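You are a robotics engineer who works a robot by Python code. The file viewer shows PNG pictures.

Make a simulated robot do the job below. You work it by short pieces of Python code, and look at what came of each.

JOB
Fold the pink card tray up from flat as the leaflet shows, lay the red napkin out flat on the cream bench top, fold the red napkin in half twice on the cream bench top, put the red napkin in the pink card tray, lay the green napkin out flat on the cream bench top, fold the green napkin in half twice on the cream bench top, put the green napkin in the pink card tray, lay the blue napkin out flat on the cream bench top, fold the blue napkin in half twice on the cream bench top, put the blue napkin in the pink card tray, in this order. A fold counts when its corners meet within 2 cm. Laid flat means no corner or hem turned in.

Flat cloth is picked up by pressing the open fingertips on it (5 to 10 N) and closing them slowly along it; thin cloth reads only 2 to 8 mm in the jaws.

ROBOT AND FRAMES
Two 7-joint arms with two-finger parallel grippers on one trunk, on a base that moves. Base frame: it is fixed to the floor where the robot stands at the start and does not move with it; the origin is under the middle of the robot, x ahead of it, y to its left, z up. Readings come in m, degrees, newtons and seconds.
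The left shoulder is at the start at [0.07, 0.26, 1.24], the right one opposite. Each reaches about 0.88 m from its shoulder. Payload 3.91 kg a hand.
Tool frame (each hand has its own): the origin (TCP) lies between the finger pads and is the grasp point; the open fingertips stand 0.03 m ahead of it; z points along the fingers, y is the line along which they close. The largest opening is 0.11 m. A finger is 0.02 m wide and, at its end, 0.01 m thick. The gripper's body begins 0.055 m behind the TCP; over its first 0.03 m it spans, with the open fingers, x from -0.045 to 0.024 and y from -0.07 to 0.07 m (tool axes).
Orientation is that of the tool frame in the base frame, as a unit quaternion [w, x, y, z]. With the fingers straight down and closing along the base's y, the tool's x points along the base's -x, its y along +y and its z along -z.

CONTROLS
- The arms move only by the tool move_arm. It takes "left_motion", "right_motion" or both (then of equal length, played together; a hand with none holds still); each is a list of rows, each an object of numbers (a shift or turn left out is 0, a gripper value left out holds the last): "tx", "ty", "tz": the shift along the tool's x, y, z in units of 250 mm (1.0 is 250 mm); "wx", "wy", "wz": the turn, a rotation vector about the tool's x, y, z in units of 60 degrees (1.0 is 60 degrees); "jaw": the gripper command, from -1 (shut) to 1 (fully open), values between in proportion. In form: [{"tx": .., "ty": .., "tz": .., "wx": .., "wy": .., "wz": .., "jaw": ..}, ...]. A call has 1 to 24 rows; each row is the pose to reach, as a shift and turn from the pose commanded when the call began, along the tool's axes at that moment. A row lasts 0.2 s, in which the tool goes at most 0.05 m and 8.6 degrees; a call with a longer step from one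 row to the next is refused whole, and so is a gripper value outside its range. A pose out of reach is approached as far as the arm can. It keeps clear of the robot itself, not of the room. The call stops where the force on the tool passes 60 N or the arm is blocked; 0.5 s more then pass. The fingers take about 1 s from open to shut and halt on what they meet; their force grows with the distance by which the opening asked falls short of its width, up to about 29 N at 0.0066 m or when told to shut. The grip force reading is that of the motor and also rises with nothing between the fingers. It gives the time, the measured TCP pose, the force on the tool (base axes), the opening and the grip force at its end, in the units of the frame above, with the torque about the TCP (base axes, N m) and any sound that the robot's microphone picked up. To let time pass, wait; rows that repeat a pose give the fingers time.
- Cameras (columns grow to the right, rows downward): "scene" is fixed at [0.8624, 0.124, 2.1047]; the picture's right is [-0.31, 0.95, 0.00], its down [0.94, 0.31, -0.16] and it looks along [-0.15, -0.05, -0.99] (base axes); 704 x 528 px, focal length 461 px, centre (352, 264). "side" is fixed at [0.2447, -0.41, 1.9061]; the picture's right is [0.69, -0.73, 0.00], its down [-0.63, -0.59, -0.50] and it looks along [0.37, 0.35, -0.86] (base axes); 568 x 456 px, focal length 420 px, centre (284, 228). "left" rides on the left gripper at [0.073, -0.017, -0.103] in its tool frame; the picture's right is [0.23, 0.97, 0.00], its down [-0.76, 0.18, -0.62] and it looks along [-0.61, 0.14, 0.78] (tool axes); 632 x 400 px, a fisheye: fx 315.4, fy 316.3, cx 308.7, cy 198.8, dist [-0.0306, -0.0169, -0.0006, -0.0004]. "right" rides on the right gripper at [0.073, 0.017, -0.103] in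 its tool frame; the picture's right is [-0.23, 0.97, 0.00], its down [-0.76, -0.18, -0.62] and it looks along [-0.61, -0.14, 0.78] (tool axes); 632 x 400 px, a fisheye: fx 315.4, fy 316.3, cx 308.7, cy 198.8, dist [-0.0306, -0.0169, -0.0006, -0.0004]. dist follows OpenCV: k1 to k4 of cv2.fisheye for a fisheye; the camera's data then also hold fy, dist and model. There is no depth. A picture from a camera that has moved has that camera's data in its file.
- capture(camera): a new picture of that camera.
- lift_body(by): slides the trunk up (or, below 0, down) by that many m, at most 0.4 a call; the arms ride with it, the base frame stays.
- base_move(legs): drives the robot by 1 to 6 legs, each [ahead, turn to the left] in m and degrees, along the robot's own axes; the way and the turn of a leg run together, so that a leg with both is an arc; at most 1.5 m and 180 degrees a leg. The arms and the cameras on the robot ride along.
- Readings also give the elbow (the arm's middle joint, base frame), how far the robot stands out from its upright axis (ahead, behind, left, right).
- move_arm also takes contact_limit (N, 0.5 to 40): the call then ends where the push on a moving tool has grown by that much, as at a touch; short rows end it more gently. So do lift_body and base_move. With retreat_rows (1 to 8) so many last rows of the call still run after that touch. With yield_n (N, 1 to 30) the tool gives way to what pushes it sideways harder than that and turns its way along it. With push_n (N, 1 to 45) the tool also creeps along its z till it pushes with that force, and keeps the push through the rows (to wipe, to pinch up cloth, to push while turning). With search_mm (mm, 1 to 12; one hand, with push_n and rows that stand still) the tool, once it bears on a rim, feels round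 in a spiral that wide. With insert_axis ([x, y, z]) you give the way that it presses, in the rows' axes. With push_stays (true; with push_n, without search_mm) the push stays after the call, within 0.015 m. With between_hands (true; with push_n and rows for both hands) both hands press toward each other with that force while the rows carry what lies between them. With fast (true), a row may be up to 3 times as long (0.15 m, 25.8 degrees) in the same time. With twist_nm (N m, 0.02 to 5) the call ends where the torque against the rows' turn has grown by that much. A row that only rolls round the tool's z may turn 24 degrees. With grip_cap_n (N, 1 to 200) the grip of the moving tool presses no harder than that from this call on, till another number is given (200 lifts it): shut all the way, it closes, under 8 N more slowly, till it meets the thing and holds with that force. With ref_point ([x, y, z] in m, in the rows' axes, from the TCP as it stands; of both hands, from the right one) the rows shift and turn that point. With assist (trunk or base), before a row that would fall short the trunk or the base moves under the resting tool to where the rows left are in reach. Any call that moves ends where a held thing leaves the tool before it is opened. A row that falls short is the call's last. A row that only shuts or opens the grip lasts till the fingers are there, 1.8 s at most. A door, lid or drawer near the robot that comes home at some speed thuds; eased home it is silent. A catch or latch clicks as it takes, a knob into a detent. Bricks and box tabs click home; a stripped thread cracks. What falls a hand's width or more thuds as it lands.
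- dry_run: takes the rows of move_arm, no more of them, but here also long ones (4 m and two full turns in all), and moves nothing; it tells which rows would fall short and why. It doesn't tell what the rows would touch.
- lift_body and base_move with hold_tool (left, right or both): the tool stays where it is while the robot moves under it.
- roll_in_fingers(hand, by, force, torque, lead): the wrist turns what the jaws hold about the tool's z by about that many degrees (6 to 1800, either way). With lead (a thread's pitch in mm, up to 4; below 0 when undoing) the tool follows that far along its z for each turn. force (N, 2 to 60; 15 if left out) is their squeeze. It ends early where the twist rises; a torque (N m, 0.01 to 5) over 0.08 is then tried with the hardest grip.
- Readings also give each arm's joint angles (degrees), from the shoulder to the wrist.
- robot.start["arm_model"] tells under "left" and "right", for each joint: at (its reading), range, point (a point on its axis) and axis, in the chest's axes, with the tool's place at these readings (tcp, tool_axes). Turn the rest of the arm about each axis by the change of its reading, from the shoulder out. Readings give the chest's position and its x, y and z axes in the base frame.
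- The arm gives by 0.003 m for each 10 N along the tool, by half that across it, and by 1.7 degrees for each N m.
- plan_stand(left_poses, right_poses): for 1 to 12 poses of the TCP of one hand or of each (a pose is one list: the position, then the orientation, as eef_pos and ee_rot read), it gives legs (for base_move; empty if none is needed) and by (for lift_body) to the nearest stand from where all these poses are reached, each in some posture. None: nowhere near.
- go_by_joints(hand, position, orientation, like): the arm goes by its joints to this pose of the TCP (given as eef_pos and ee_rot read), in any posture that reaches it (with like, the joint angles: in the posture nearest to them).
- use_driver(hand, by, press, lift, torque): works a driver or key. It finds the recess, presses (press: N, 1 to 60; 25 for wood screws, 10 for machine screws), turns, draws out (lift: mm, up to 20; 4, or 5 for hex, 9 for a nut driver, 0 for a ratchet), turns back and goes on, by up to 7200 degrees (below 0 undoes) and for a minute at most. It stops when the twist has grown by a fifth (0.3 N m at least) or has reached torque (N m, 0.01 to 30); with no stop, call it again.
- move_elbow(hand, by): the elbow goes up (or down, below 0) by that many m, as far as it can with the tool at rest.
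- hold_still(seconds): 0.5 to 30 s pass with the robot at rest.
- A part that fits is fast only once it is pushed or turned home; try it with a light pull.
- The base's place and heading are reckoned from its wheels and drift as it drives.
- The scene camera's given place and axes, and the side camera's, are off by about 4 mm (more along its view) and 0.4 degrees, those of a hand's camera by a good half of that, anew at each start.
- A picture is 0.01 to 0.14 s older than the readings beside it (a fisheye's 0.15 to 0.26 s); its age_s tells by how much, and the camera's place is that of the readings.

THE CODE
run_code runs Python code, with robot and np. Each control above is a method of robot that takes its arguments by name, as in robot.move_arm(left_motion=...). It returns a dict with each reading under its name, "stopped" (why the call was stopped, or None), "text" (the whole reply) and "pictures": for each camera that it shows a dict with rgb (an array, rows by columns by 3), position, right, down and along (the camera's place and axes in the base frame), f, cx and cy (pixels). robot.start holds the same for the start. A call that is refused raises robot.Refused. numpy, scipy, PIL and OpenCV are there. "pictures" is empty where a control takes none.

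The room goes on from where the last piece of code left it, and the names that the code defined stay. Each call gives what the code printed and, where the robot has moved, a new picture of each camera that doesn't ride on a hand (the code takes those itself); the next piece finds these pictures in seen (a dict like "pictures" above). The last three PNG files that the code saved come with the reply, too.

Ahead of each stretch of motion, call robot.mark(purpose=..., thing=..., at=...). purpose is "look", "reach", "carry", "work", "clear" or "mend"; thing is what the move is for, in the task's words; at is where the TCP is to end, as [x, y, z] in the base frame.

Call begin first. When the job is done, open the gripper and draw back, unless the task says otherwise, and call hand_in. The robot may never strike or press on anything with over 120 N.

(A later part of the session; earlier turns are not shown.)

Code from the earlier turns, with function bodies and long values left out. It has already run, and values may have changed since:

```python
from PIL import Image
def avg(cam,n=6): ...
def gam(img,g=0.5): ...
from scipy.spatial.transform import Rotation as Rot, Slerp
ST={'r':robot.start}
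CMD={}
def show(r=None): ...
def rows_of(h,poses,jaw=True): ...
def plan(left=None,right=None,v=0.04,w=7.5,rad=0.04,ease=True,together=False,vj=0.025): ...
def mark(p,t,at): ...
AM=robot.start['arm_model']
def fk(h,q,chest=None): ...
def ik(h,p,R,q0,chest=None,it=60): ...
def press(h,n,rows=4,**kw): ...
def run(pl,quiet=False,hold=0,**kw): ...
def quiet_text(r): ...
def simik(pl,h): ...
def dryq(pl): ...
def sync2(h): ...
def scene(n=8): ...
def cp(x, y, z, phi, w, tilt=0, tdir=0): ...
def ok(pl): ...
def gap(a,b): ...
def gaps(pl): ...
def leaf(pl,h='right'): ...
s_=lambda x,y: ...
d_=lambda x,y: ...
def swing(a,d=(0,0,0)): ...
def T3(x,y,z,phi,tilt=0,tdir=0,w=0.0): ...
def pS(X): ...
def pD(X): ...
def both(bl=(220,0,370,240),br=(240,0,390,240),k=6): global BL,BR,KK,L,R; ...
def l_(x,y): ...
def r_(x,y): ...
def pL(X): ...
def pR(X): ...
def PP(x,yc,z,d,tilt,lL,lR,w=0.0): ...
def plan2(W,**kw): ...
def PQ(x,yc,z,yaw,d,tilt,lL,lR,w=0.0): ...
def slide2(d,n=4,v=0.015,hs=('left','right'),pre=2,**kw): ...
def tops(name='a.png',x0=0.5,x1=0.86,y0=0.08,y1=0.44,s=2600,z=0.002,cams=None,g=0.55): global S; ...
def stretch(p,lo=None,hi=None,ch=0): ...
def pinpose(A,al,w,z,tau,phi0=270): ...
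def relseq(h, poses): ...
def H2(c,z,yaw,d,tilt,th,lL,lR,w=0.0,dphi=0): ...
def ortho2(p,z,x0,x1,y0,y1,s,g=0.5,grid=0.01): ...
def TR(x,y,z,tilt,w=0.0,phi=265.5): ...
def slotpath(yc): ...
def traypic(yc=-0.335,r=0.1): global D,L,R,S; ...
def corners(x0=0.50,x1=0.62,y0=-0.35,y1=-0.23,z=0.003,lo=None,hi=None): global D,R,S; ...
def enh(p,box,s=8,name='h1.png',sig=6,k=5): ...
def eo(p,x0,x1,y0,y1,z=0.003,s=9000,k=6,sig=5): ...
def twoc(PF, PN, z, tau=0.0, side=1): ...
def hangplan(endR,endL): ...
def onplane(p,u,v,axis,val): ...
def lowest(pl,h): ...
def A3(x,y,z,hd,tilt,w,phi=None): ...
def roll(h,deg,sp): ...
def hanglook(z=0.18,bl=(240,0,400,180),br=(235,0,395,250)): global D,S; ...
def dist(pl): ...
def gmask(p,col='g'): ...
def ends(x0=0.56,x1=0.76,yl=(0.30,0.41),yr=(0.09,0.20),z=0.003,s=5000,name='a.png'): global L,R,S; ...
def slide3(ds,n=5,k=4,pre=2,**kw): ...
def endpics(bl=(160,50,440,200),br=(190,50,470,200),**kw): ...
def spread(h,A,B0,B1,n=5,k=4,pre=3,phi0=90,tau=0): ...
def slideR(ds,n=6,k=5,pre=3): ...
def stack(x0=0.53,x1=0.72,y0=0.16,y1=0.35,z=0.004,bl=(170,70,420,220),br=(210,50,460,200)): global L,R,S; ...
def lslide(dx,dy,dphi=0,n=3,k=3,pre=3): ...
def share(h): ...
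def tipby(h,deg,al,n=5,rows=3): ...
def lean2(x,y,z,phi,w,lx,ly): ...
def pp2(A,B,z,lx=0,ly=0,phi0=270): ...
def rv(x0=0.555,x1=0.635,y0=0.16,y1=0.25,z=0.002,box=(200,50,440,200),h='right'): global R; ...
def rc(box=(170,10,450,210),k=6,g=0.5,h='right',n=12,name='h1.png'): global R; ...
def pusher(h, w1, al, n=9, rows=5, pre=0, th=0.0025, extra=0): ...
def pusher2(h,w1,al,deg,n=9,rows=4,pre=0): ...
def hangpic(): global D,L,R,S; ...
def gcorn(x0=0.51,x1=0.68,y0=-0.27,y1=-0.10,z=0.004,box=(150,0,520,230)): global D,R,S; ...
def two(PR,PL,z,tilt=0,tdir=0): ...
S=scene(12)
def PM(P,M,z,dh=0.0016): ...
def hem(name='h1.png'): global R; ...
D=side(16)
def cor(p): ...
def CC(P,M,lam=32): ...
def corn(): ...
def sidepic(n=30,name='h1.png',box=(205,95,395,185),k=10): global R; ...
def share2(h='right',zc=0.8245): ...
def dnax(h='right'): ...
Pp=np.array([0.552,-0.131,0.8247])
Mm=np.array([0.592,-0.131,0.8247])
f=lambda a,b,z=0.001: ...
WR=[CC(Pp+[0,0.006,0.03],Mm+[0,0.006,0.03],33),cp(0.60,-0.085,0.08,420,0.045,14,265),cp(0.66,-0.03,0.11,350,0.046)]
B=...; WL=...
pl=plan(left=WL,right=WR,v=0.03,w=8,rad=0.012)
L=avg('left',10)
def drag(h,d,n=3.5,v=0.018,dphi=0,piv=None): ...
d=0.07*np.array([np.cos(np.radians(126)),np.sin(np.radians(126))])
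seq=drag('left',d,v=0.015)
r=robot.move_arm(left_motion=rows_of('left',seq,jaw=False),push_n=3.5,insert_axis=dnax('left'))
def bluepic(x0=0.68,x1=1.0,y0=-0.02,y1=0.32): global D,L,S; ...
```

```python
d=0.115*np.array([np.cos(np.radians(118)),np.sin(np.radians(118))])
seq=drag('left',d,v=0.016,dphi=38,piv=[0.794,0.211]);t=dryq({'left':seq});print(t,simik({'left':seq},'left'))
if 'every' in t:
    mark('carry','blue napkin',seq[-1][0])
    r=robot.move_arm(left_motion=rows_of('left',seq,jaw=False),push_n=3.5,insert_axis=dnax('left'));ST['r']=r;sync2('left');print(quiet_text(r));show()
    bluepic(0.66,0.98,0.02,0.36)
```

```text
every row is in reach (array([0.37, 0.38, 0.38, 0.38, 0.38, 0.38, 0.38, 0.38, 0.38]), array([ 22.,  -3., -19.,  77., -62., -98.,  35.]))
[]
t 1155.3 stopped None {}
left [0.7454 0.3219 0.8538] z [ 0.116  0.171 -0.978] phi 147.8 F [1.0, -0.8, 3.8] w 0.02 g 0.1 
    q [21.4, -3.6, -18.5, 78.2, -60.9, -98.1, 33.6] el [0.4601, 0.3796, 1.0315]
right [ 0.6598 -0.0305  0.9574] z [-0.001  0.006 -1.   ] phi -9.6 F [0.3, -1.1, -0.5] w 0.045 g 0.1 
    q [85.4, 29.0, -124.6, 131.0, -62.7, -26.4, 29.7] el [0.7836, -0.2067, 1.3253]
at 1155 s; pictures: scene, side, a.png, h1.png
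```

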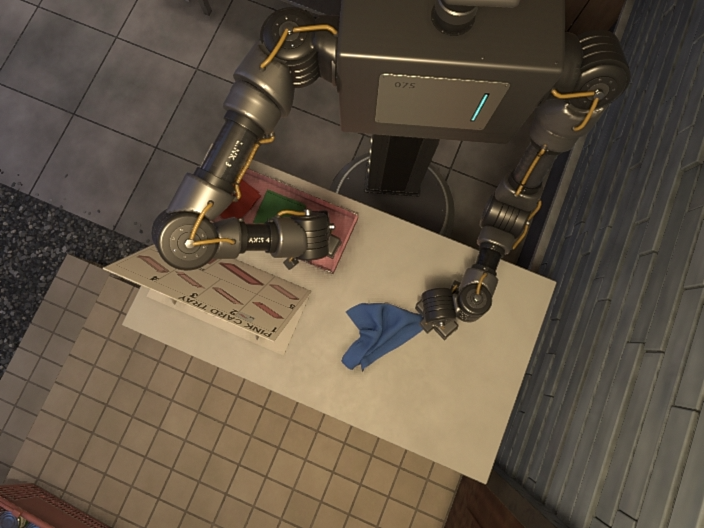

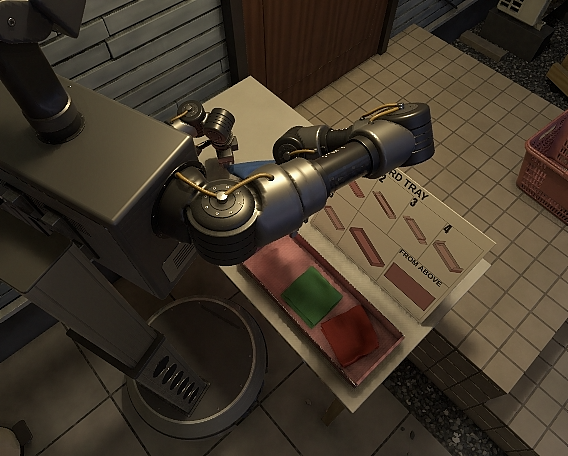

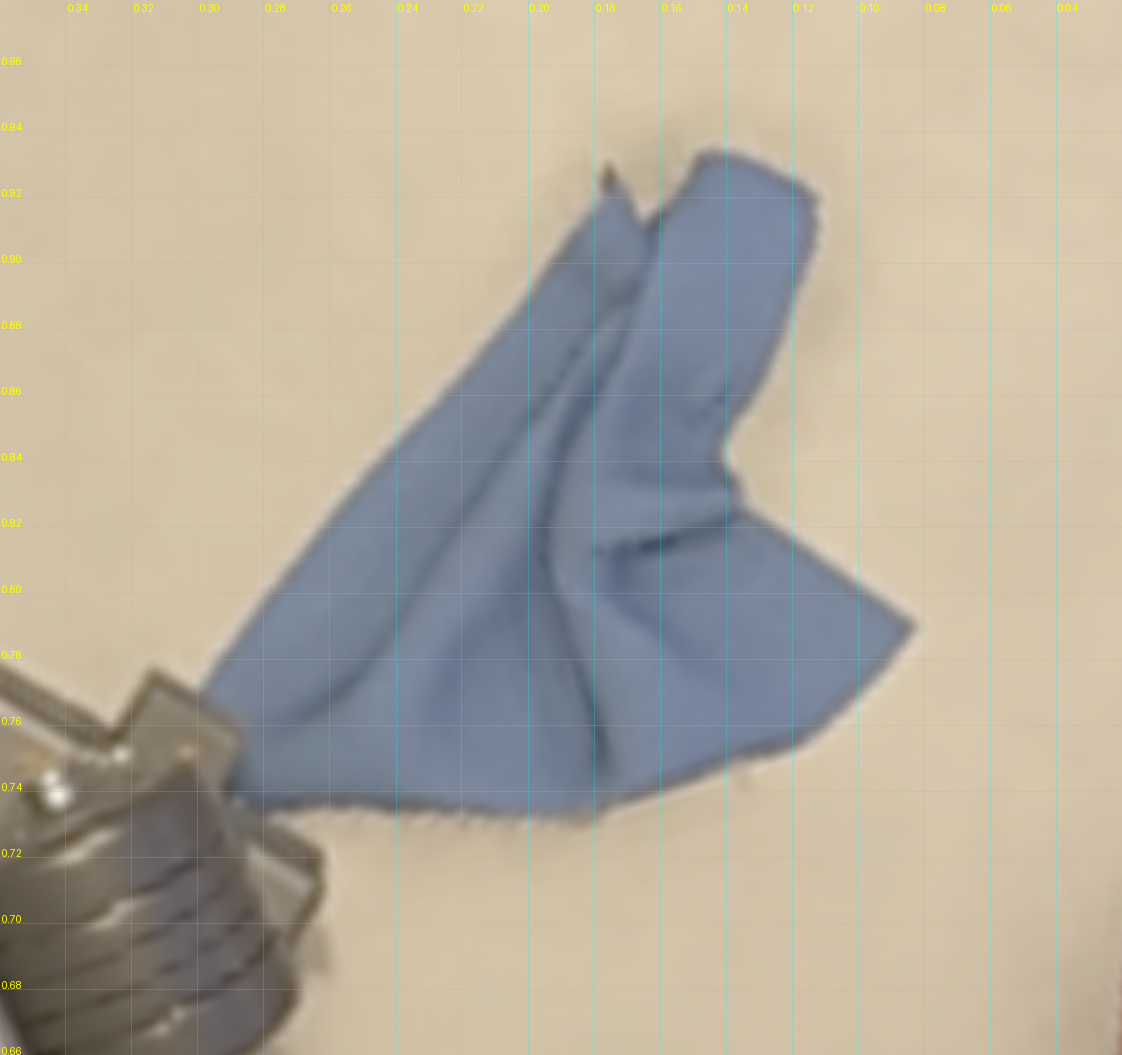

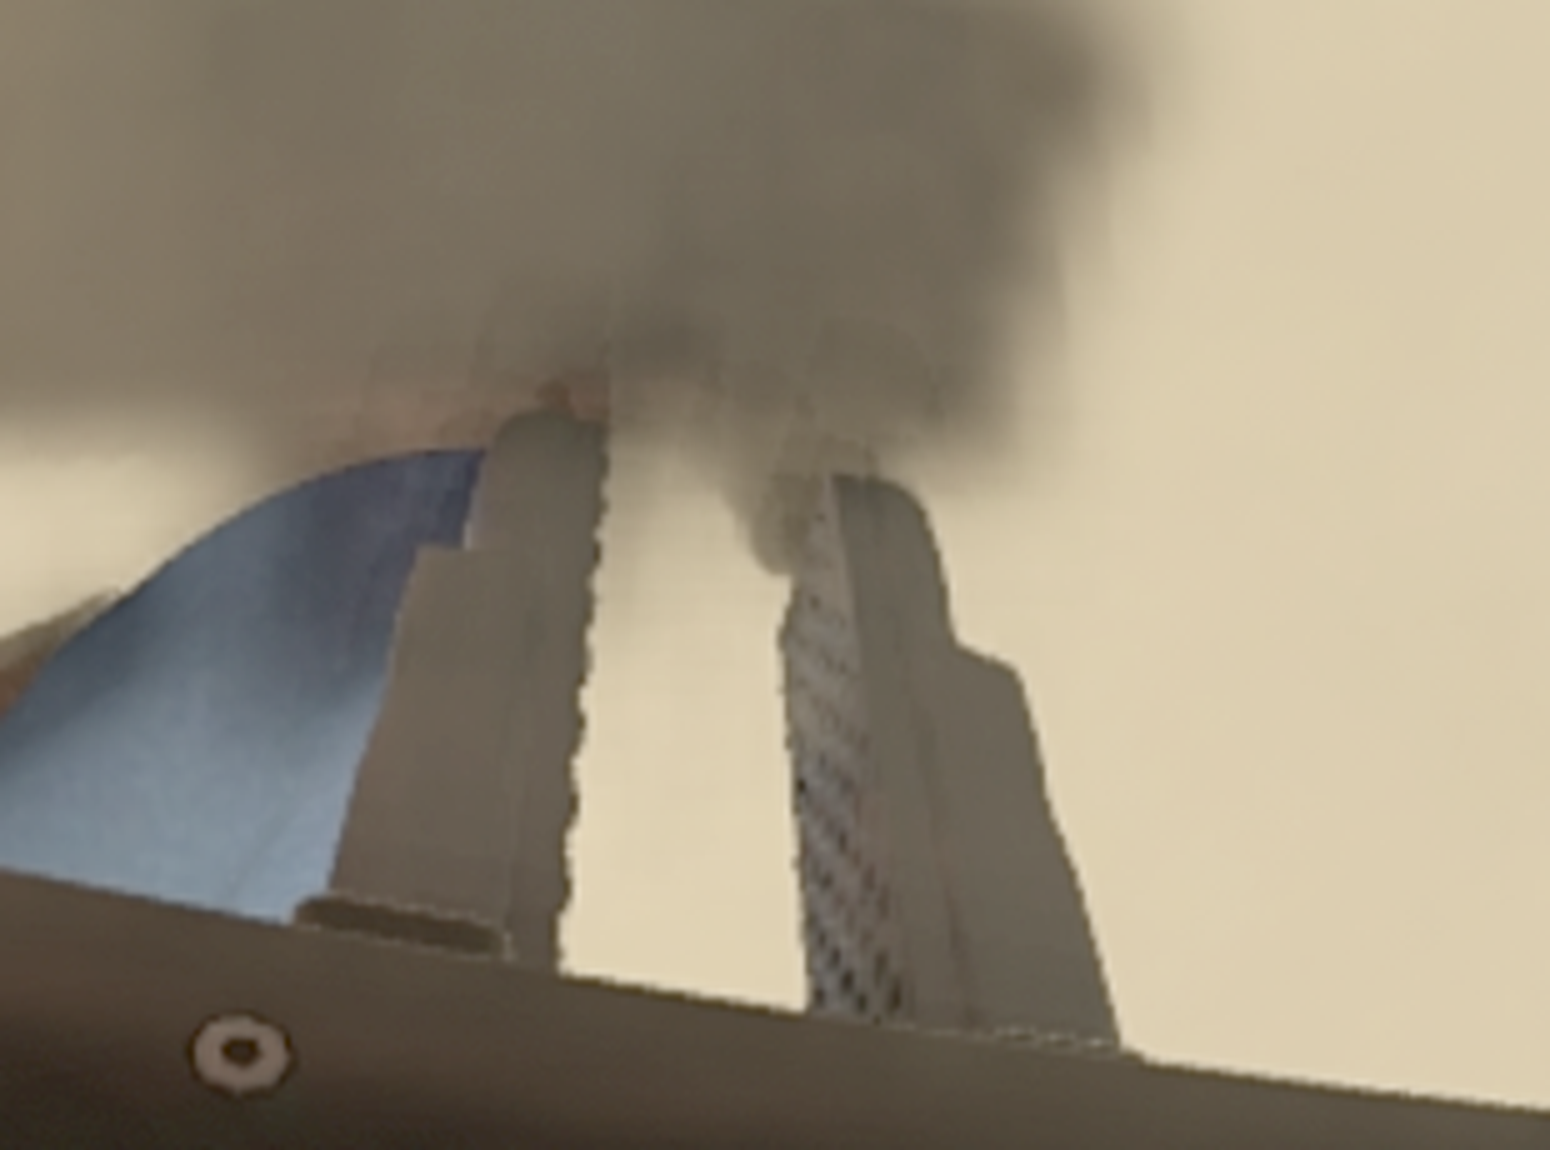

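```python
q=np.array(ST['r']['left_joint angles']);J=fk('left',q)[2];print(J.round(3))
sh,el,wr=J[1],J[3],J[5];ax=(wr-sh)/np.linalg.norm(wr-sh);c0=sh+ax*((el-sh)@ax);rad=np.linalg.norm(el-c0)
print(c0,rad,'max y',c0[1]+rad*np.sqrt(1-ax[1]**2))
def cpinch(C,hd,side,z,w=0.038,ins=0.012,gapw=0.005):
    # corner C; side hem runs along heading hd; 'side' +1 if the cloth lies to the left of it
    u=np.array([np.cos(np.radians(hd)),np.sin(np.radians(hd))]);n=side*np.array([-u[1],u[0]])
    c=np.array(C)+u*((w+0.003)/2-gapw)+n*ins
    return cp(c[0],c[1],z,(270 if side>0 else 90)+hd,w)
WL=[cp(0.752,0.324,0.03,140,0.024,9,58),cp(0.748,0.305,0.055,95,0.035,2,58),cpinch([0.738,0.317],-30,-1,0.045)]
WR=[cp(0.745,0.06,0.10,335,0.042),cpinch([0.792,0.083],52,1,0.045)]
pl=plan(left=WL,right=WR,v=0.03,w=8,rad=0.02)
print(len(pl['left']),gaps(pl),leaf(pl),simik(pl,'left'),dryq(pl))
```

```text
[[0.309 0.305 1.37 ]
 [0.292 0.375 1.37 ]
 [0.334 0.378 1.264]
 [0.46  0.381 1.03 ]
 [0.693 0.36  1.038]
 [0.724 0.289 1.04 ]
 [0.73  0.298 0.986]]
[0.5549 0.3226 1.1692] 0.17860187557863247 max y 0.4989972592083058
13 0.043 0.12 (array([0.36, 0.33, 0.32, 0.31, 0.3 , 0.29, 0.29, 0.29, 0.29, 0.29, 0.29, 0.29, 0.29]), array([  22.,  -21.,   12.,   78.,  -74., -115.,  -65.])) every row is in reach
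at 1155 s; pictures: scene, side
```

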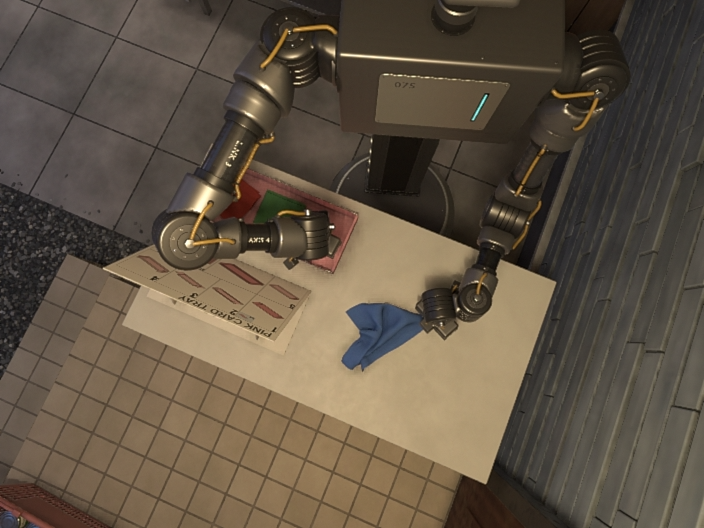

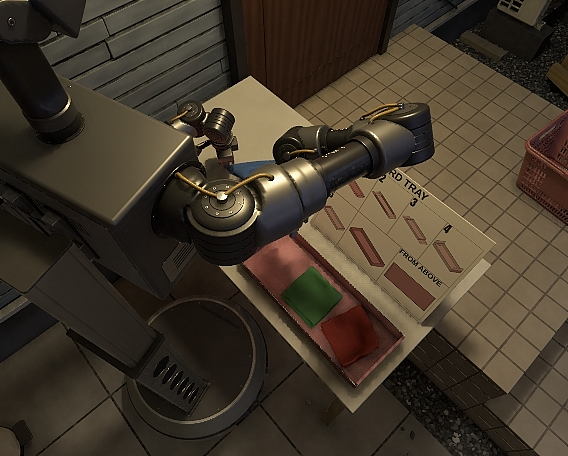

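```python
mark('reach','blue napkin',WL[-1][0])
r=robot.move_elbow(hand='left',by=0.24);ST['r']=r;print(quiet_text(r));sync2('left');show()
pl=plan(left=WL,right=WR,v=0.03,w=8,rad=0.02)
print(len(pl['left']),gaps(pl),leaf(pl),simik(pl,'left'))
if ok(pl) and gaps(pl)>0.025:
    run(pl)
    L=avg('left',10);R=avg('right',10)
    ims=[ortho2(L,0.002,0.70,0.81,0.24,0.35,8500,0.5,0.01),ortho2(R,0.002,0.75,0.86,0.055,0.165,8500,0.5,0.01)]
    im=Image.new('RGB',(sum(i.width for i in ims),ims[0].height));im.paste(ims[0],(0,0));im.paste(ims[1],(ims[0].width,0));im.save('a.png')
    both((200,40,400,250),(220,40,420,250),5)
```

```text
['left hand out of reach, approached as far as the arm can: row 1']
t 1156.0 stopped None {}
left [0.7454 0.3219 0.8538] z [ 0.117  0.175 -0.978] phi 147.9 F [0.4, -0.1, 5.8] w 0.0199 g 0.0 
    q [23.1, -4.6, -16.6, 75.4, -71.8, -98.4, 42.9] el [0.4706, 0.3764, 1.0348]
right [ 0.66   -0.0306  0.9574] z [-0.001  0.006 -1.   ] phi -9.6 F [-0.1, -0.2, 0.6] w 0.045 g 0.1 
    q [85.4, 29.0, -124.6, 131.0, -62.7, -26.4, 29.7] el [0.7805, -0.2067, 1.3227]
13 0.043 0.12 (array([0.36, 0.32, 0.31, 0.3 , 0.3 , 0.29, 0.29, 0.29, 0.29, 0.29, 0.29, 0.29, 0.29]), array([  22.,  -21.,   12.,   78.,  -74., -115.,  -65.]))
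t 1160.9 stopped None {}
left [0.7456 0.2993 0.8962] z [-0.011 -0.002 -1.   ] phi 60.4 F [-0.3, -0.9, 0.2] w 0.038 g 0.0 
    q [17.8, -9.0, -17.8, 87.3, -8.5, -107.8, -105.4] el [0.4473, 0.3433, 1.0253]
right [0.7899 0.104  0.8928] z [ 0.004  0.001 -1.   ] phi -37.6 F [0.3, -0.3, -0.1] w 0.0383 g 0.1 
    q [78.8, 12.0, -118.2, 85.8, -58.7, -9.0, 35.1] el [0.7784, -0.0959, 1.2819]
at 1161 s; pictures: scene, side, a.png, h1.png
```

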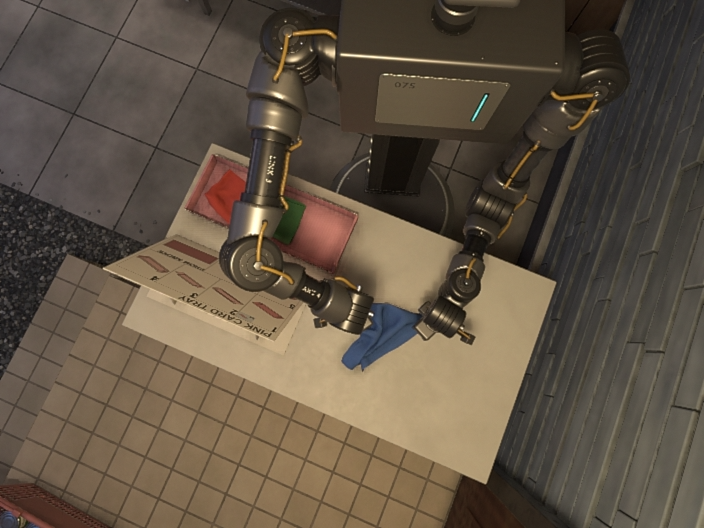

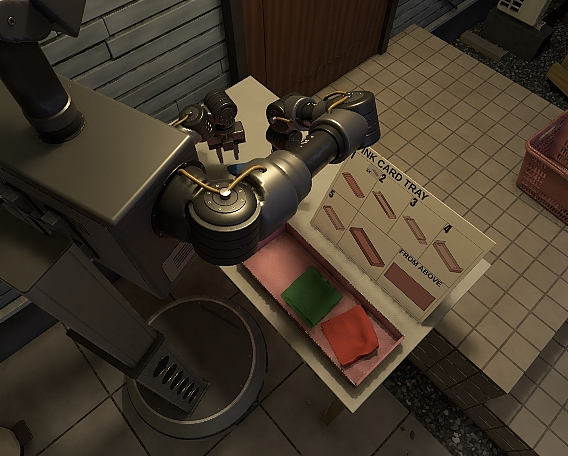

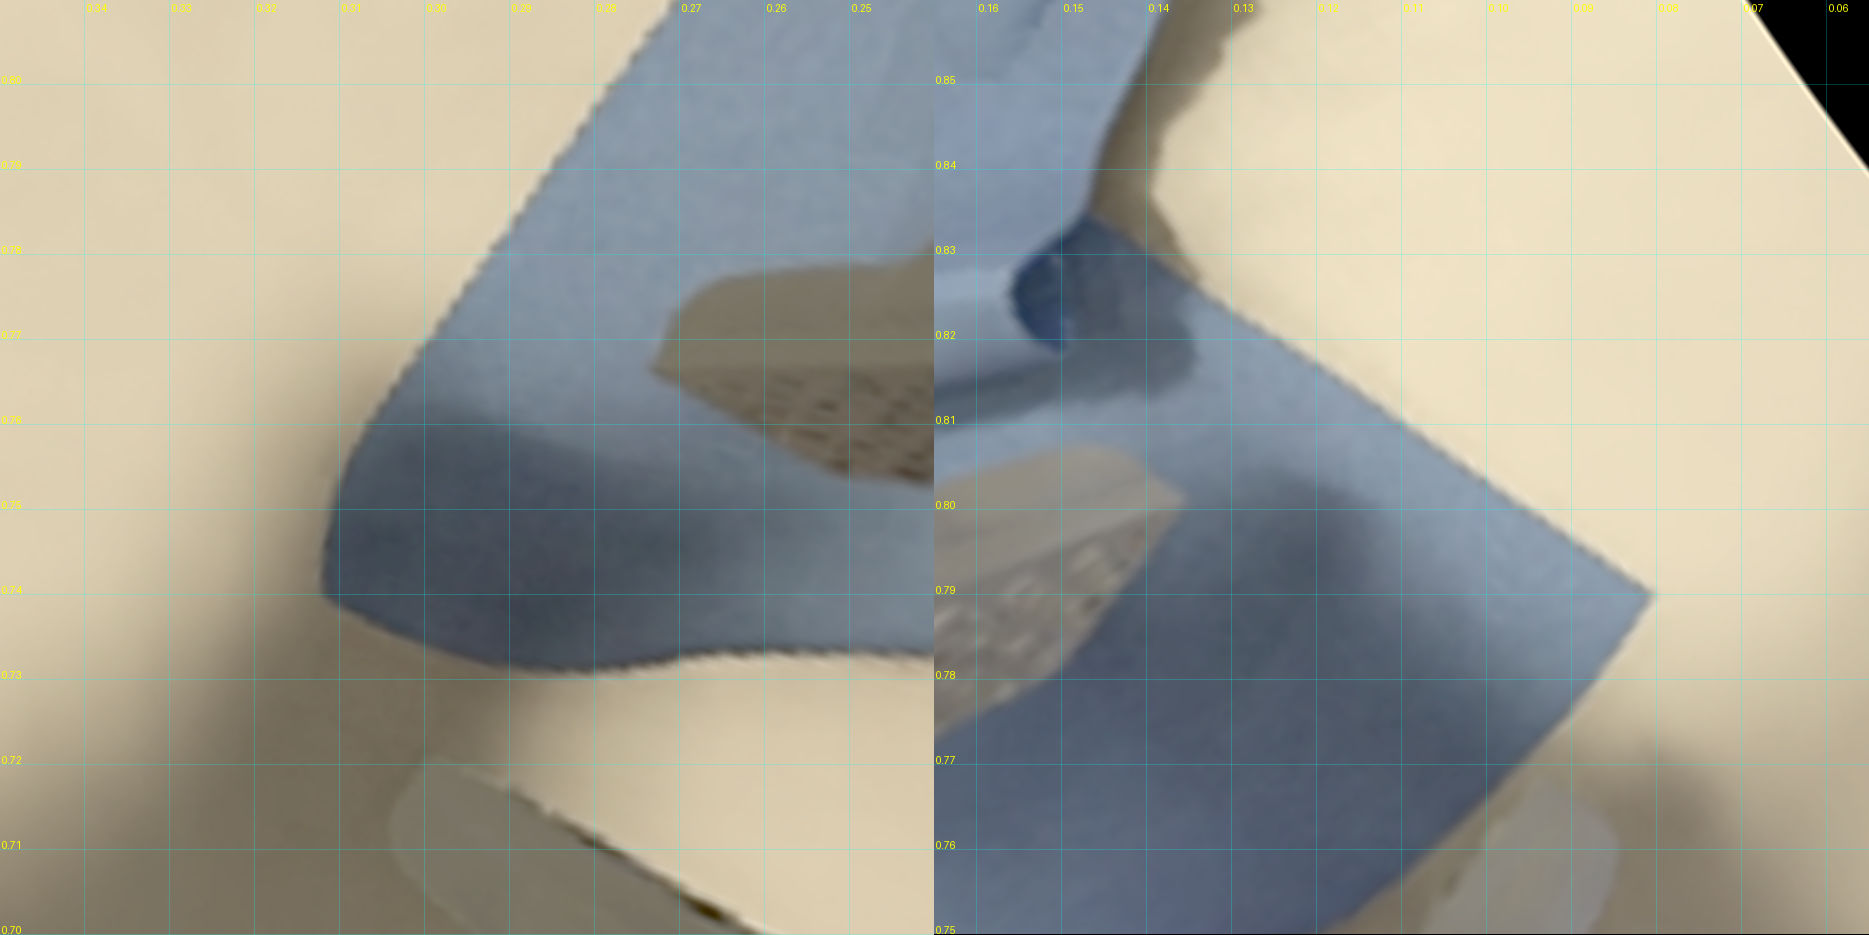

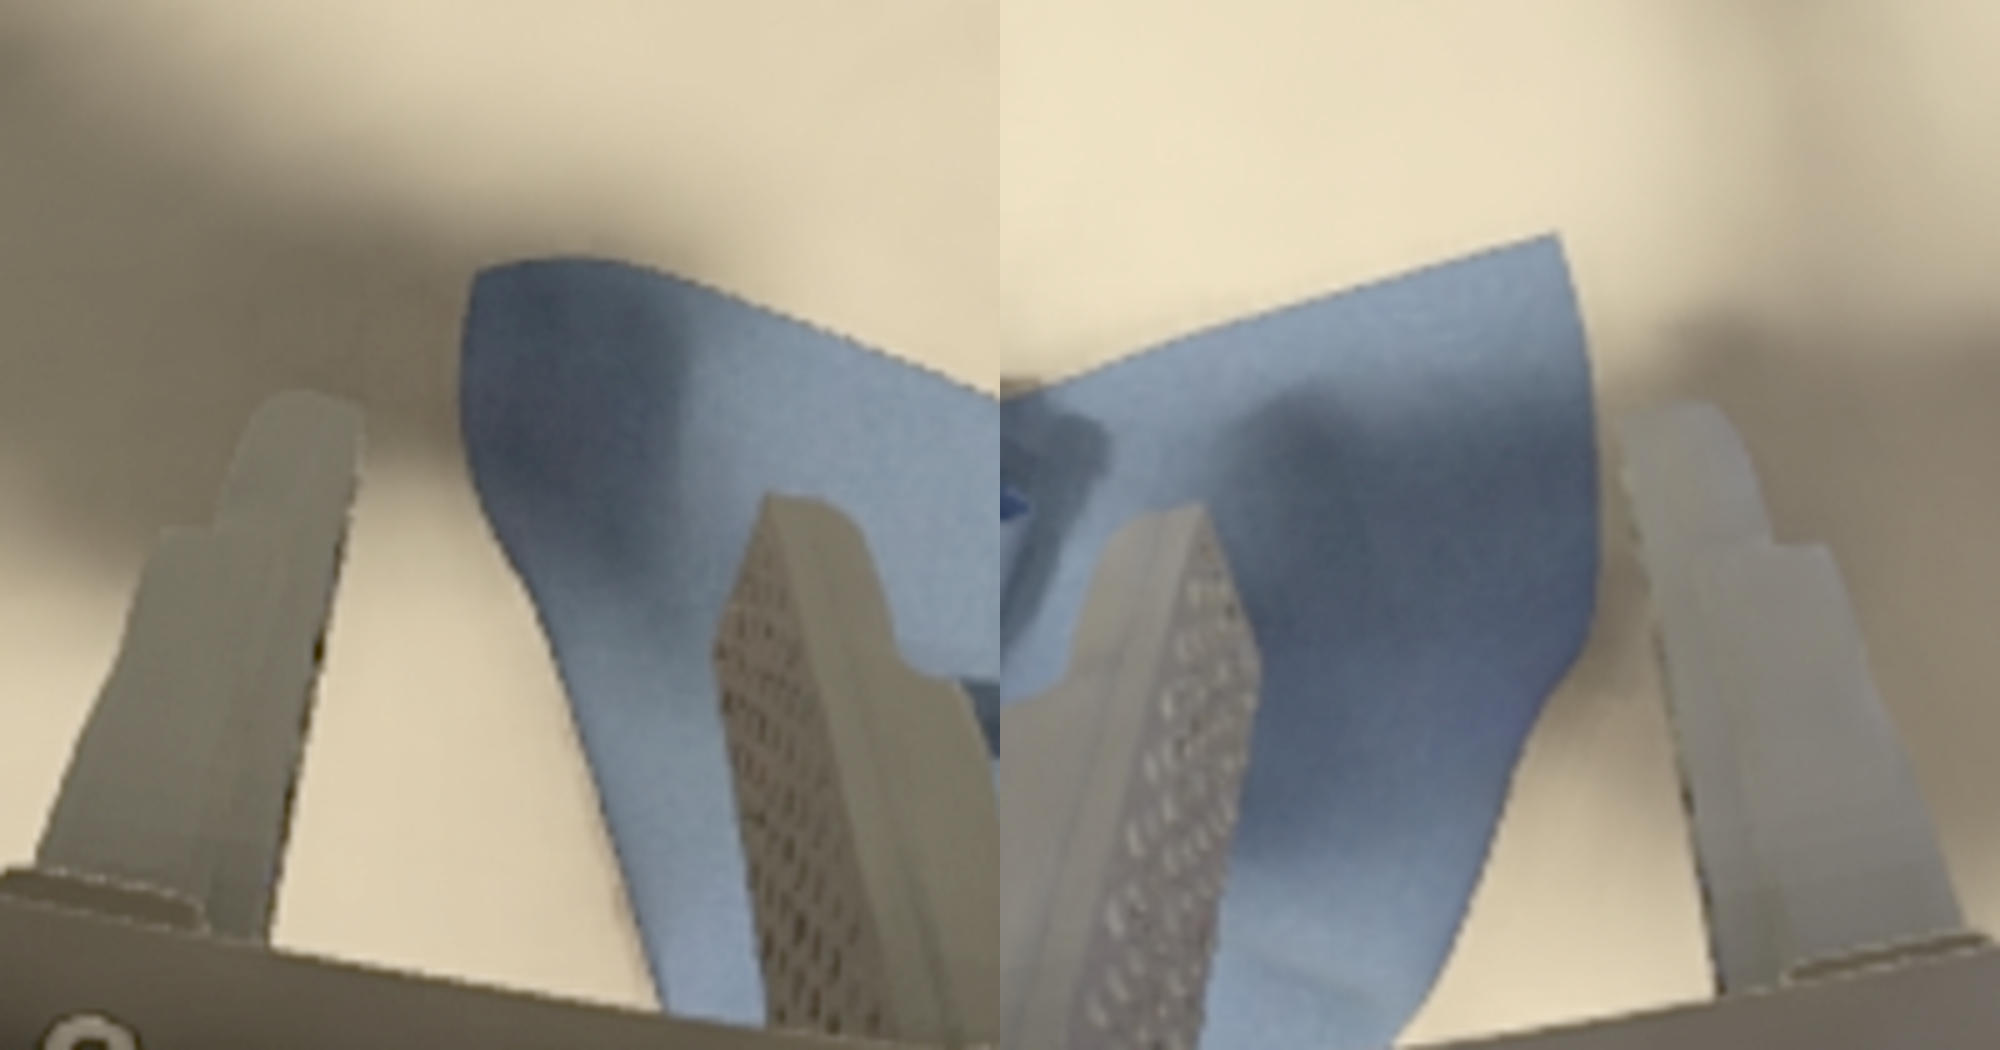

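```python
print(AM['left']['range'])
def selfmotion(h,q0,sg,n=140,st=2.0):
    q=np.array(q0,float);p0,R0=fk(h,q)[:2];out=[];v0=None
    rg=np.array(AM[h]['range'])
    for i in range(n):
        p,Rm,P,A=fk(h,q);Jm=np.vstack([np.cross(A,p-P).T,A.T]);v=np.linalg.svd(Jm)[2][-1]
        if v0 is None: v=v*sg*np.sign(v[0])
        elif v@v0<0: v=-v
        v0=v;q=q+v*st
        for k in range(3):
            p,Rm,P,A=fk(h,q);Jm=np.vstack([np.cross(A,p-P).T,A.T]);e=np.r_[p0-p,Rot.from_matrix(R0@Rm.T).as_rotvec()];q=q+np.degrees(np.linalg.pinv(Jm)@e)
        out.append((q.copy(),fk(h,q)[2][3],bool(((q<rg[:,0])|(q>rg[:,1])).any())))
    return out
for sg in (1,-1):
    o=selfmotion('left',ST['r']['left_joint angles'],sg,200)
    for q,e,b in o[::14]: print(sg,q.round(0),e.round(3),b)
```

```text
[[-66.0, 170.0], [-23.0, 147.0], [-147.0, 147.0], [2.0, 144.0], [-84.0, 84.0], [-115.0, 115.0], [-172.0, 172.0]]
1 [  18.   -9.  -18.   87.   -7. -108. -106.] [0.446 0.343 1.024] False
1 [  20.   -5.  -28.   87.   15. -108. -120.] [0.451 0.361 1.025] False
1 [  23.   -3.  -37.   85.   38. -109. -133.] [0.464 0.377 1.031] False
1 [  27.   -1.  -47.   81.   59. -112. -147.] [0.484 0.39  1.043] False
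1 [  33.   -0.  -57.   76.   80. -118. -159.] [0.51 0.4  1.06] True
1 [  39.    1.  -70.   69.   98. -128. -168.] [0.539 0.411 1.084] True
1 [  47.    2.  -87.   62.  112. -143. -171.] [0.567 0.42  1.112] True
1 [  54.    1. -105.   56.  122. -159. -169.] [0.592 0.42  1.141] True
1 [  60.   -2. -123.   50.  132. -175. -164.] [0.611 0.408 1.166] True
1 [  64.   -7. -140.   43.  141. -191. -156.] [0.622 0.388 1.182] True
1 [  65.  -12. -156.   34.  151. -206. -147.] [0.624 0.364 1.186] True
1 [  62.  -16. -171.   21.  160. -220. -137.] [0.616 0.343 1.174] True
1 [  56.  -16. -172.    2.  155. -233. -144.] [0.594 0.338 1.143] True
1 [  51.  -15. -167.  -12.  142. -237. -163.] [0.573 0.333 1.119] True
1 [  46.  -16. -159.  -24.  129. -236. -182.] [0.553 0.318 1.1  ] True
-1 [  18.   -9.  -17.   87.  -10. -108. -104.] [0.446 0.34  1.025] False
-1 [  18.  -13.   -7.   86.  -32. -109.  -91.] [0.451 0.321 1.03 ] False
-1 [  20.  -17.    3.   82.  -54. -111.  -78.] [0.465 0.303 1.04 ] False
-1 [  23.  -22.   14.   77.  -74. -116.  -65.] [0.484 0.285 1.055] True
-1 [  27.  -26.   27.   71.  -93. -124.  -55.] [0.507 0.267 1.076] True
-1 [  33.  -31.   44.   65. -107. -137.  -50.] [0.53  0.249 1.102] True
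-1 [  40.  -35.   64.   59. -118. -151.  -51.] [0.551 0.238 1.129] True
-1 [  47.  -36.   84.   54. -126. -166.  -54.] [0.572 0.237 1.153] True
-1 [  54.  -36.  104.   48. -135. -180.  -59.] [0.59  0.246 1.173] True
-1 [  59.  -33.  123.   41. -143. -194.  -67.] [0.604 0.262 1.185] True
-1 [  61.  -28.  140.   32. -153. -209.  -77.] [0.611 0.284 1.185] True
-1 [  59.  -24.  151.   16. -161. -224.  -85.] [0.606 0.306 1.168] True
-1 [  54.  -22.  146.   -2. -152. -234.  -73.] [0.586 0.315 1.137] True
-1 [  49.  -20.  137.  -15. -139. -237.  -55.] [0.569 0.327 1.114] True
-1 [  46.  -17.  126.  -25. -127. -234.  -36.] [0.556 0.349 1.099] True
at 1161 s; pictures: none, as the robot has not moved
```

```python
import time, inspect
qc=np.array(ST['r']['left_joint angles'])
def path_report(q0,q1,n=11):
    for s in np.linspace(0,1,n):
        q=q0+(q1-q0)*s
        p,Rm,pts,_=fk('left',q)
        tip=p+Rm@np.array([0,0,0.03])
        print(round(s,2),'tcp',p.round(3),'z-axis',Rm[:,2].round(2),'elbow',pts[3].round(3),'wrist',pts[5].round(3))
for zz in (0.045,0.12):
    pA=cp(0.7456,0.2993,zz,60,0.038)
    q0,o0=ik('left',pA[0],pA[1],qc)
    print('start',zz,q0.round(1),o0)
pB=cp(0.7456,0.32,0.12,60,0.038)
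q1,o1=ik('left',pB[0],pB[1],[80,8,-110,80,-62,-5,30]);print(q1.round(1),o1)
path_report(q0,q1)
```

```text
start 0.045 [  17.6   -8.8  -18.1   87.6   -8.6 -107.2 -105.3] True
start 0.12 [  20.8  -10.2  -18.5   96.9   -5.1 -115.  -108.1] False
[  84.4   12.1 -109.8   91.3  -69.1   -6.    35.6] True
0.0 tcp [0.761 0.296 0.971] z-axis [ 0.08 -0.02 -1.  ] elbow [0.464 0.338 1.034] wrist [0.746 0.299 1.161]
0.1 tcp [0.823 0.267 1.018] z-axis [ 0.37  0.05 -0.93] elbow [0.496 0.356 1.051] wrist [0.753 0.257 1.195]
0.2 tcp [0.864 0.224 1.064] z-axis [ 0.6   0.03 -0.8 ] elbow [0.526 0.373 1.071] wrist [0.75  0.219 1.216]
0.3 tcp [0.883 0.174 1.097] z-axis [ 0.74 -0.08 -0.67] elbow [0.553 0.391 1.095] wrist [0.743 0.189 1.224]
0.4 tcp [0.882 0.127 1.111] z-axis [ 0.78 -0.23 -0.58] elbow [0.577 0.409 1.121] wrist [0.734 0.17  1.222]
0.5 tcp [0.866 0.094 1.102] z-axis [ 0.74 -0.36 -0.57] elbow [0.598 0.426 1.15 ] wrist [0.727 0.163 1.21 ]
0.6 tcp [0.843 0.085 1.074] z-axis [ 0.63 -0.45 -0.63] elbow [0.615 0.444 1.182] wrist [0.723 0.17  1.194]
0.7 tcp [0.817 0.105 1.035] z-axis [ 0.49 -0.45 -0.75] elbow [0.628 0.461 1.215] wrist [0.724 0.19  1.177]
0.8 tcp [0.793 0.155 0.998] z-axis [ 0.34 -0.36 -0.87] elbow [0.637 0.478 1.25 ] wrist [0.729 0.223 1.164]
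0.9 tcp [0.77  0.23  0.974] z-axis [ 0.17 -0.2  -0.97] elbow [0.642 0.495 1.286] wrist [0.737 0.267 1.157]
1.0 tcp [0.746 0.32  0.97 ] z-axis [ 0. -0. -1.] elbow [0.643 0.512 1.323] wrist [0.746 0.32  1.16 ]
at 1161 s; pictures: none, as the robot has not moved
```

```python
rg=np.array(AM['left']['range'])
for (x,y,z) in [(0.7456,0.30,0.06),(0.76,0.30,0.08)]:
  for tilt,td in [(0,0),(10,-90),(15,-90),(20,-90),(15,-60),(20,-45),(25,-45),(20,0),(25,-70)]:
    P=cp(x,y,z,60,0.038,tilt,td)
    q0,o0=ik('left',P[0],P[1],qc)
    if not o0: print(x,z,tilt,td,'no ik');continue
    o=selfmotion('left',q0,+1,n=110)
    Q=np.array([a[0] for a in o]);E=np.array([a[1] for a in o]);bad=np.array([a[2] for a in o])
    k=np.argmax(E[:,2]>1.30) if (E[:,2]>1.30).any() else len(E)-1
    print(x,z,tilt,td,'q0',q0.round(0),'| steps',k,'bad',bad[:k+1].sum(),'q5min',Q[:k+1,4].min().round(0),'q6min',Q[:k+1,5].min().round(0),'q2max',Q[:k+1,1].max().round(0),'Ey max',E[:k+1,1].max().round(3),'end',Q[k].round(0))
```

```text
0.7456 0.06 0 0 q0 [  18.   -9.  -18.   90.   -9. -110. -106.] | steps 109 bad 67 q5min -7.0 q6min -173.0 q2max 3.0 Ey max 0.435 end [  62.   -1. -123.   57.  131. -173. -160.]
0.7456 0.06 10 -90 q0 [  16.  -15.   -5.   91.   -9. -110. -116.] | steps 109 bad 85 q5min -134.0 q6min -175.0 q2max -15.0 Ey max 0.308 end [  62.  -34.  121.   58. -134. -175.  -75.]
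0.7456 0.06 15 -90 q0 [  17.  -18.    2.   91.   -8. -110. -122.] | steps 109 bad 94 q5min -134.0 q6min -175.0 q2max -18.0 Ey max 0.293 end [  65.  -32.  128.   58. -134. -175.  -80.]
0.7456 0.06 20 -90 q0 [  17.  -20.    8.   90.   -7. -111. -128.] | steps 109 bad 102 q5min -133.0 q6min -176.0 q2max -21.0 Ey max 0.286 end [  66.  -29.  135.   57. -133. -176.  -85.]
0.7456 0.06 15 -60 q0 [  12.  -17.   -1.   97.   -9. -105. -121.] | steps 109 bad 91 q5min -138.0 q6min -161.0 q2max -17.0 Ey max 0.291 end [  64.  -36.  125.   70. -138. -161.  -84.]
0.7456 0.06 20 -45 q0 [   8.  -19.    1.  102.  -10.  -99. -125.] | steps 109 bad 95 q5min -140.0 q6min -148.0 q2max -19.0 Ey max 0.277 end [  64.  -37.  126.   79. -140. -148.  -89.]
0.7456 0.06 25 -45 no ik
0.7456 0.06 20 0 q0 [ 10.  -1. -26. 104. -10. -94. -98.] | steps 109 bad 52 q5min -8.0 q6min -136.0 q2max 9.0 Ey max 0.466 end [  60.    5. -122.   85.  139. -136. -150.]
0.7456 0.06 25 -70 no ik
0.76 0.08 0 0 q0 [  21.  -10.  -17.   89.   -8. -112. -106.] | steps 109 bad 76 q5min -7.0 q6min -176.0 q2max 3.0 Ey max 0.435 end [  65.   -2. -124.   55.  131. -176. -160.]
0.76 0.08 10 -90 q0 [  19.  -16.   -4.   90.   -8. -112. -116.] | steps 109 bad 77 q5min -7.0 q6min -176.0 q2max 6.0 Ey max 0.453 end [  62.    4. -112.   58.  131. -176. -168.]
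0.76 0.08 15 -90 q0 [  20.  -18.    2.   90.   -8. -113. -121.] | steps 109 bad 96 q5min -133.0 q6min -178.0 q2max -19.0 Ey max 0.294 end [  68.  -32.  130.   57. -133. -178.  -79.]
0.76 0.08 20 -90 q0 [  20.  -21.    8.   90.   -6. -113. -127.] | steps 109 bad 103 q5min -132.0 q6min -179.0 q2max -21.0 Ey max 0.287 end [  69.  -29.  136.   56. -132. -179.  -83.]
0.76 0.08 15 -60 q0 [  15.  -17.   -1.   96.   -9. -107. -121.] | steps 109 bad 94 q5min -137.0 q6min -164.0 q2max -18.0 Ey max 0.292 end [  67.  -36.  127.   69. -137. -164.  -84.]
0.76 0.08 20 -45 q0 [  11.  -19.    1.  101.   -9. -102. -124.] | steps 109 bad 98 q5min -139.0 q6min -152.0 q2max -19.0 Ey max 0.279 end [  67.  -37.  129.   79. -139. -152.  -89.]
0.76 0.08 25 -45 no ik
0.76 0.08 20 0 q0 [  12.   -3.  -24.  104.  -10.  -97. -100.] | steps 109 bad 52 q5min -8.0 q6min -141.0 q2max 9.0 Ey max 0.469 end [  65.    4. -126.   84.  139. -141. -147.]
0.76 0.08 25 -70 no ik
at 1161 s; pictures: none, as the robot has not moved
```

```python
for (x,y,z) in [(0.78,0.30,0.06),(0.82,0.30,0.06),(0.85,0.31,0.06),(0.88,0.31,0.06)]:
  for tilt,td in [(20,0),(25,0),(30,0),(35,0),(40,0),(30,20),(30,-15)]:
    P=cp(x,y,z,60,0.038,tilt,td)
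    q0,o0=ik('left',P[0],P[1],qc)
    if not o0: print(x,z,tilt,td,'no ik');continue
    o=selfmotion('left',q0,+1,n=110)
    Q=np.array([a[0] for a in o]);E=np.array([a[1] for a in o]);bad=np.array([a[2] for a in o])
    k=np.argmax(Q[:,2]<-100) if (Q[:,2]<-100).any() else len(E)-1
    print(x,z,tilt,td,'q0',q0.round(0),'| steps',k,'bad',bad[:k+1].sum(),'q5min',Q[:k+1,4].min().round(0),'q6min',Q[:k+1,5].min().round(0),'Ey max',E[:k+1,1].max().round(3),'end',Q[k].round(0),'Ez',E[0,2].round(2),E[k,2].round(2))
```

```text
0.78 0.06 20 0 q0 [ 14.  -3. -25.  98.  -9. -92. -99.] | steps 109 bad 51 q5min -7.0 q6min -132.0 Ey max 0.44 end [  52.    4. -100.   74.  132. -132. -169.] Ez 1.01 1.13
0.78 0.06 25 0 q0 [ 13.   1. -28. 101.  -8. -87. -96.] | steps 109 bad 21 q5min -87.0 q6min -87.0 Ey max 0.534 end [ 66.  17. -97.  96. -63. -46.  26.] Ez 1.01 1.22
0.78 0.06 30 0 q0 [ 13.   5. -33. 103.  -7. -82. -92.] | steps 93 bad 0 q5min -70.0 q6min -82.0 Ey max 0.544 end [  66.   18. -100.  100.  -57.  -52.   25.] Ez 1.01 1.22
0.78 0.06 35 0 q0 [ 14.  11. -41. 105.  -3. -77. -86.] | steps 76 bad 0 q5min -53.0 q6min -77.0 Ey max 0.555 end [  64.   20. -101.  102.  -50.  -59.   19.] Ez 1.01 1.2
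0.78 0.06 40 0 q0 [ 18.  17. -52. 106.   7. -72. -83.] | steps 60 bad 0 q5min -37.0 q6min -72.0 Ey max 0.569 end [  60.   23. -100.  105.  -37.  -65.    7.] Ez 1.03 1.19
0.78 0.06 30 20 q0 [ 24.  11. -52. 100.  -6. -90. -75.] | steps 109 bad 51 q5min -5.0 q6min -90.0 Ey max 0.464 end [  10.  -28.  -17.   93.   77.  -54. -199.] Ez 1.03 1.05
0.78 0.06 30 -15 q0 [   6.   -9.  -12.  103.  -11.  -82. -111.] | steps 106 bad 0 q5min -69.0 q6min -82.0 Ey max 0.574 end [  65.   24. -100.  101.  -45.  -45.   15.] Ez 1.0 1.22
0.82 0.06 20 0 q0 [  20.   -5.  -24.   89.   -8.  -89. -101.] | steps 109 bad 0 q5min -83.0 q6min -89.0 Ey max 0.51 end [ 70.  13. -99.  83. -61. -34.  20.] Ez 1.03 1.24
0.82 0.06 25 0 q0 [ 18.  -2. -27.  93.  -8. -85. -98.] | steps 99 bad 0 q5min -73.0 q6min -85.0 Ey max 0.522 end [  69.   14. -100.   88.  -57.  -40.   21.] Ez 1.02 1.23
0.82 0.06 30 0 q0 [ 17.   2. -31.  95.  -7. -80. -95.] | steps 87 bad 0 q5min -62.0 q6min -80.0 Ey max 0.533 end [  68.   16. -100.   91.  -53.  -47.   18.] Ez 1.02 1.22
0.82 0.06 35 0 q0 [ 17.   7. -37.  97.  -4. -75. -90.] | steps 74 bad 0 q5min -49.0 q6min -75.0 Ey max 0.544 end [  65.   18. -100.   95.  -46.  -53.   14.] Ez 1.02 1.21
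0.82 0.06 40 0 q0 [ 19.  12. -46.  99.   1. -70. -85.] | steps 61 bad 0 q5min -36.0 q6min -70.0 Ey max 0.556 end [  63.   21. -101.   97.  -36.  -59.    5.] Ez 1.02 1.2
0.82 0.06 30 20 q0 [ 27.   8. -49.  92.  -5. -86. -80.] | steps 88 bad 0 q5min -76.0 q6min -86.0 Ey max 0.482 end [  69.    8. -101.   85.  -68.  -50.   30.] Ez 1.04 1.23
0.82 0.06 30 -15 q0 [  12.   -9.  -12.   95.  -11.  -80. -111.] | steps 100 bad 0 q5min -61.0 q6min -80.0 Ey max 0.559 end [  68.   21. -101.   93.  -43.  -39.   12.] Ez 1.01 1.23
0.85 0.06 20 0 q0 [  24.   -6.  -21.   83.   -8.  -87. -103.] | steps 102 bad 0 q5min -74.0 q6min -87.0 Ey max 0.503 end [  71.   11. -100.   76.  -58.  -29.   15.] Ez 1.04 1.25
0.85 0.06 25 0 q0 [  22.   -3.  -24.   86.   -8.  -83. -100.] | steps 94 bad 0 q5min -66.0 q6min -83.0 Ey max 0.517 end [  70.   13. -100.   81.  -54.  -36.   15.] Ez 1.03 1.24
0.85 0.06 30 0 q0 [ 20.  -0. -28.  89.  -7. -78. -98.] | steps 85 bad 0 q5min -57.0 q6min -78.0 Ey max 0.529 end [  69.   15. -101.   85.  -49.  -42.   14.] Ez 1.02 1.23
0.85 0.06 35 0 q0 [ 19.   4. -32.  91.  -5. -73. -94.] | steps 74 bad 0 q5min -46.0 q6min -73.0 Ey max 0.541 end [  67.   18. -100.   89.  -43.  -48.    9.] Ez 1.02 1.22
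0.85 0.06 40 0 q0 [ 20.   8. -39.  93.  -1. -68. -90.] | steps 63 bad 0 q5min -34.0 q6min -68.0 Ey max 0.552 end [  64.   20. -100.   92.  -34.  -54.    1.] Ez 1.02 1.2
0.85 0.06 30 20 q0 [ 29.   5. -46.  86.  -5. -83. -83.] | steps 81 bad 0 q5min -68.0 q6min -83.0 Ey max 0.483 end [  69.    8. -101.   79.  -63.  -46.   22.] Ez 1.05 1.23
0.85 0.06 30 -15 q0 [  17.  -10.   -9.   89.  -11.  -78. -112.] | steps 97 bad 0 q5min -57.0 q6min -78.0 Ey max 0.553 end [  69.   20. -101.   86.  -42.  -34.    9.] Ez 1.02 1.23
0.88 0.06 20 0 q0 [  28.   -7.  -21.   75.   -8.  -84. -103.] | steps 95 bad 0 q5min -67.0 q6min -84.0 Ey max 0.484 end [  72.    8. -100.   67.  -56.  -25.   10.] Ez 1.05 1.25
0.88 0.06 25 0 q0 [  26.   -5.  -23.   79.   -8.  -80. -101.] | steps 89 bad 0 q5min -61.0 q6min -80.0 Ey max 0.5 end [  71.   11. -101.   73.  -52.  -31.   11.] Ez 1.04 1.24
0.88 0.06 30 0 q0 [ 24.  -2. -27.  82.  -7. -75. -99.] | steps 82 bad 0 q5min -53.0 q6min -75.0 Ey max 0.515 end [  70.   13. -101.   78.  -47.  -37.   10.] Ez 1.04 1.24
0.88 0.06 35 0 q0 [ 23.   1. -31.  85.  -5. -71. -96.] | steps 73 bad 0 q5min -43.0 q6min -71.0 Ey max 0.527 end [  68.   15. -101.   82.  -41.  -44.    6.] Ez 1.03 1.22
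0.88 0.06 40 0 q0 [ 23.   5. -37.  87.  -2. -66. -92.] | steps 64 bad 0 q5min -33.0 q6min -65.0 Ey max 0.538 end [  66.   17. -101.   85.  -33.  -49.    0.] Ez 1.03 1.21
0.88 0.06 30 20 q0 [ 32.   3. -44.  79.  -5. -80. -85.] | steps 76 bad 0 q5min -61.0 q6min -80.0 Ey max 0.471 end [  70.    5. -101.   71.  -59.  -43.   16.] Ez 1.06 1.24
0.88 0.06 30 -15 q0 [  21.  -10.   -9.   82.  -10.  -76. -112.] | steps 93 bad 0 q5min -54.0 q6min -76.0 Ey max 0.536 end [  70.   17. -101.   79.  -41.  -30.    6.] Ez 1.03 1.23
at 1161 s; pictures: none, as the robot has not moved
```

```python
P1=cp(0.84,0.315,0.07,60,0.038,25,0)
pl=plan(left=[P1])
print(len(pl['left']),min(gap(a,tuple(CMD['right'])) for a in pl['left']), dryq(pl)[:200])
if 'every row' in dryq(pl):
    mark('mend','left arm posture, for the blue napkin',P1[0])
    run(pl,quiet=True)
    print(ST['r']['left_joint angles'],ST['r']['left_elbow'])
    r=robot.move_elbow(hand='left',by=0.24);ST['r']=r
    print(r['text'])
```

```text
5 0.04260839520592196 every row is in reach
[20.5, -3.6, -22.0, 89.5, -9.2, -85.8, -101.1] [0.4545, 0.3774, 1.0271]
time: 1165.1
left_eef_pos: [0.8281, 0.3152, 0.9279]
left_ee_rot: [0.107, 0.845, 0.49, 0.186]
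left_contact_force: [-0.3, 0.7, 0.4]
left_wrist_torque: [-0.01, 0.01, 0.02]
left_width: 0.038
left_finger_force: 0.0
left_joint angles: [57.0, 15.8, -74.4, 82.8, -66.7, -48.9, 3.6]
left_elbow: [0.5852, 0.5218, 1.172]
left hand out of reach, approached as far as the arm can: row 1
right_eef_pos: [0.7904, 0.1041, 0.8926]
right_ee_rot: [0.0, 0.947, -0.322, 0.001]
right_contact_force: [1.0, -0.3, 0.7]
right_wrist_torque: [0.0, 0.0, -0.02]
right_width: 0.0383
right_finger_force: 0.1
right_joint angles: [78.9, 12.1, -118.1, 85.9, -58.8, -8.9, 35.2]
right_elbow: [0.7825, -0.0962, 1.2825]
trunk travel left (down, up): [-0.88, 0.06]
robot x, y, heading: [0.288, 0.1048, 13.4]
stands out: [0.614, 0.284, 0.409, 0.389]
chest position: [0.284, 0.1066, 1.3692]
chest axes: [[0.9725, 0.2328, -0.0004], [-0.2328, 0.9725, 0.0002], [0.0004, -0.0001, 1.0]]
stops so far: 2, the hardest at 84 N
at 1165 s; pictures: scene, side
```

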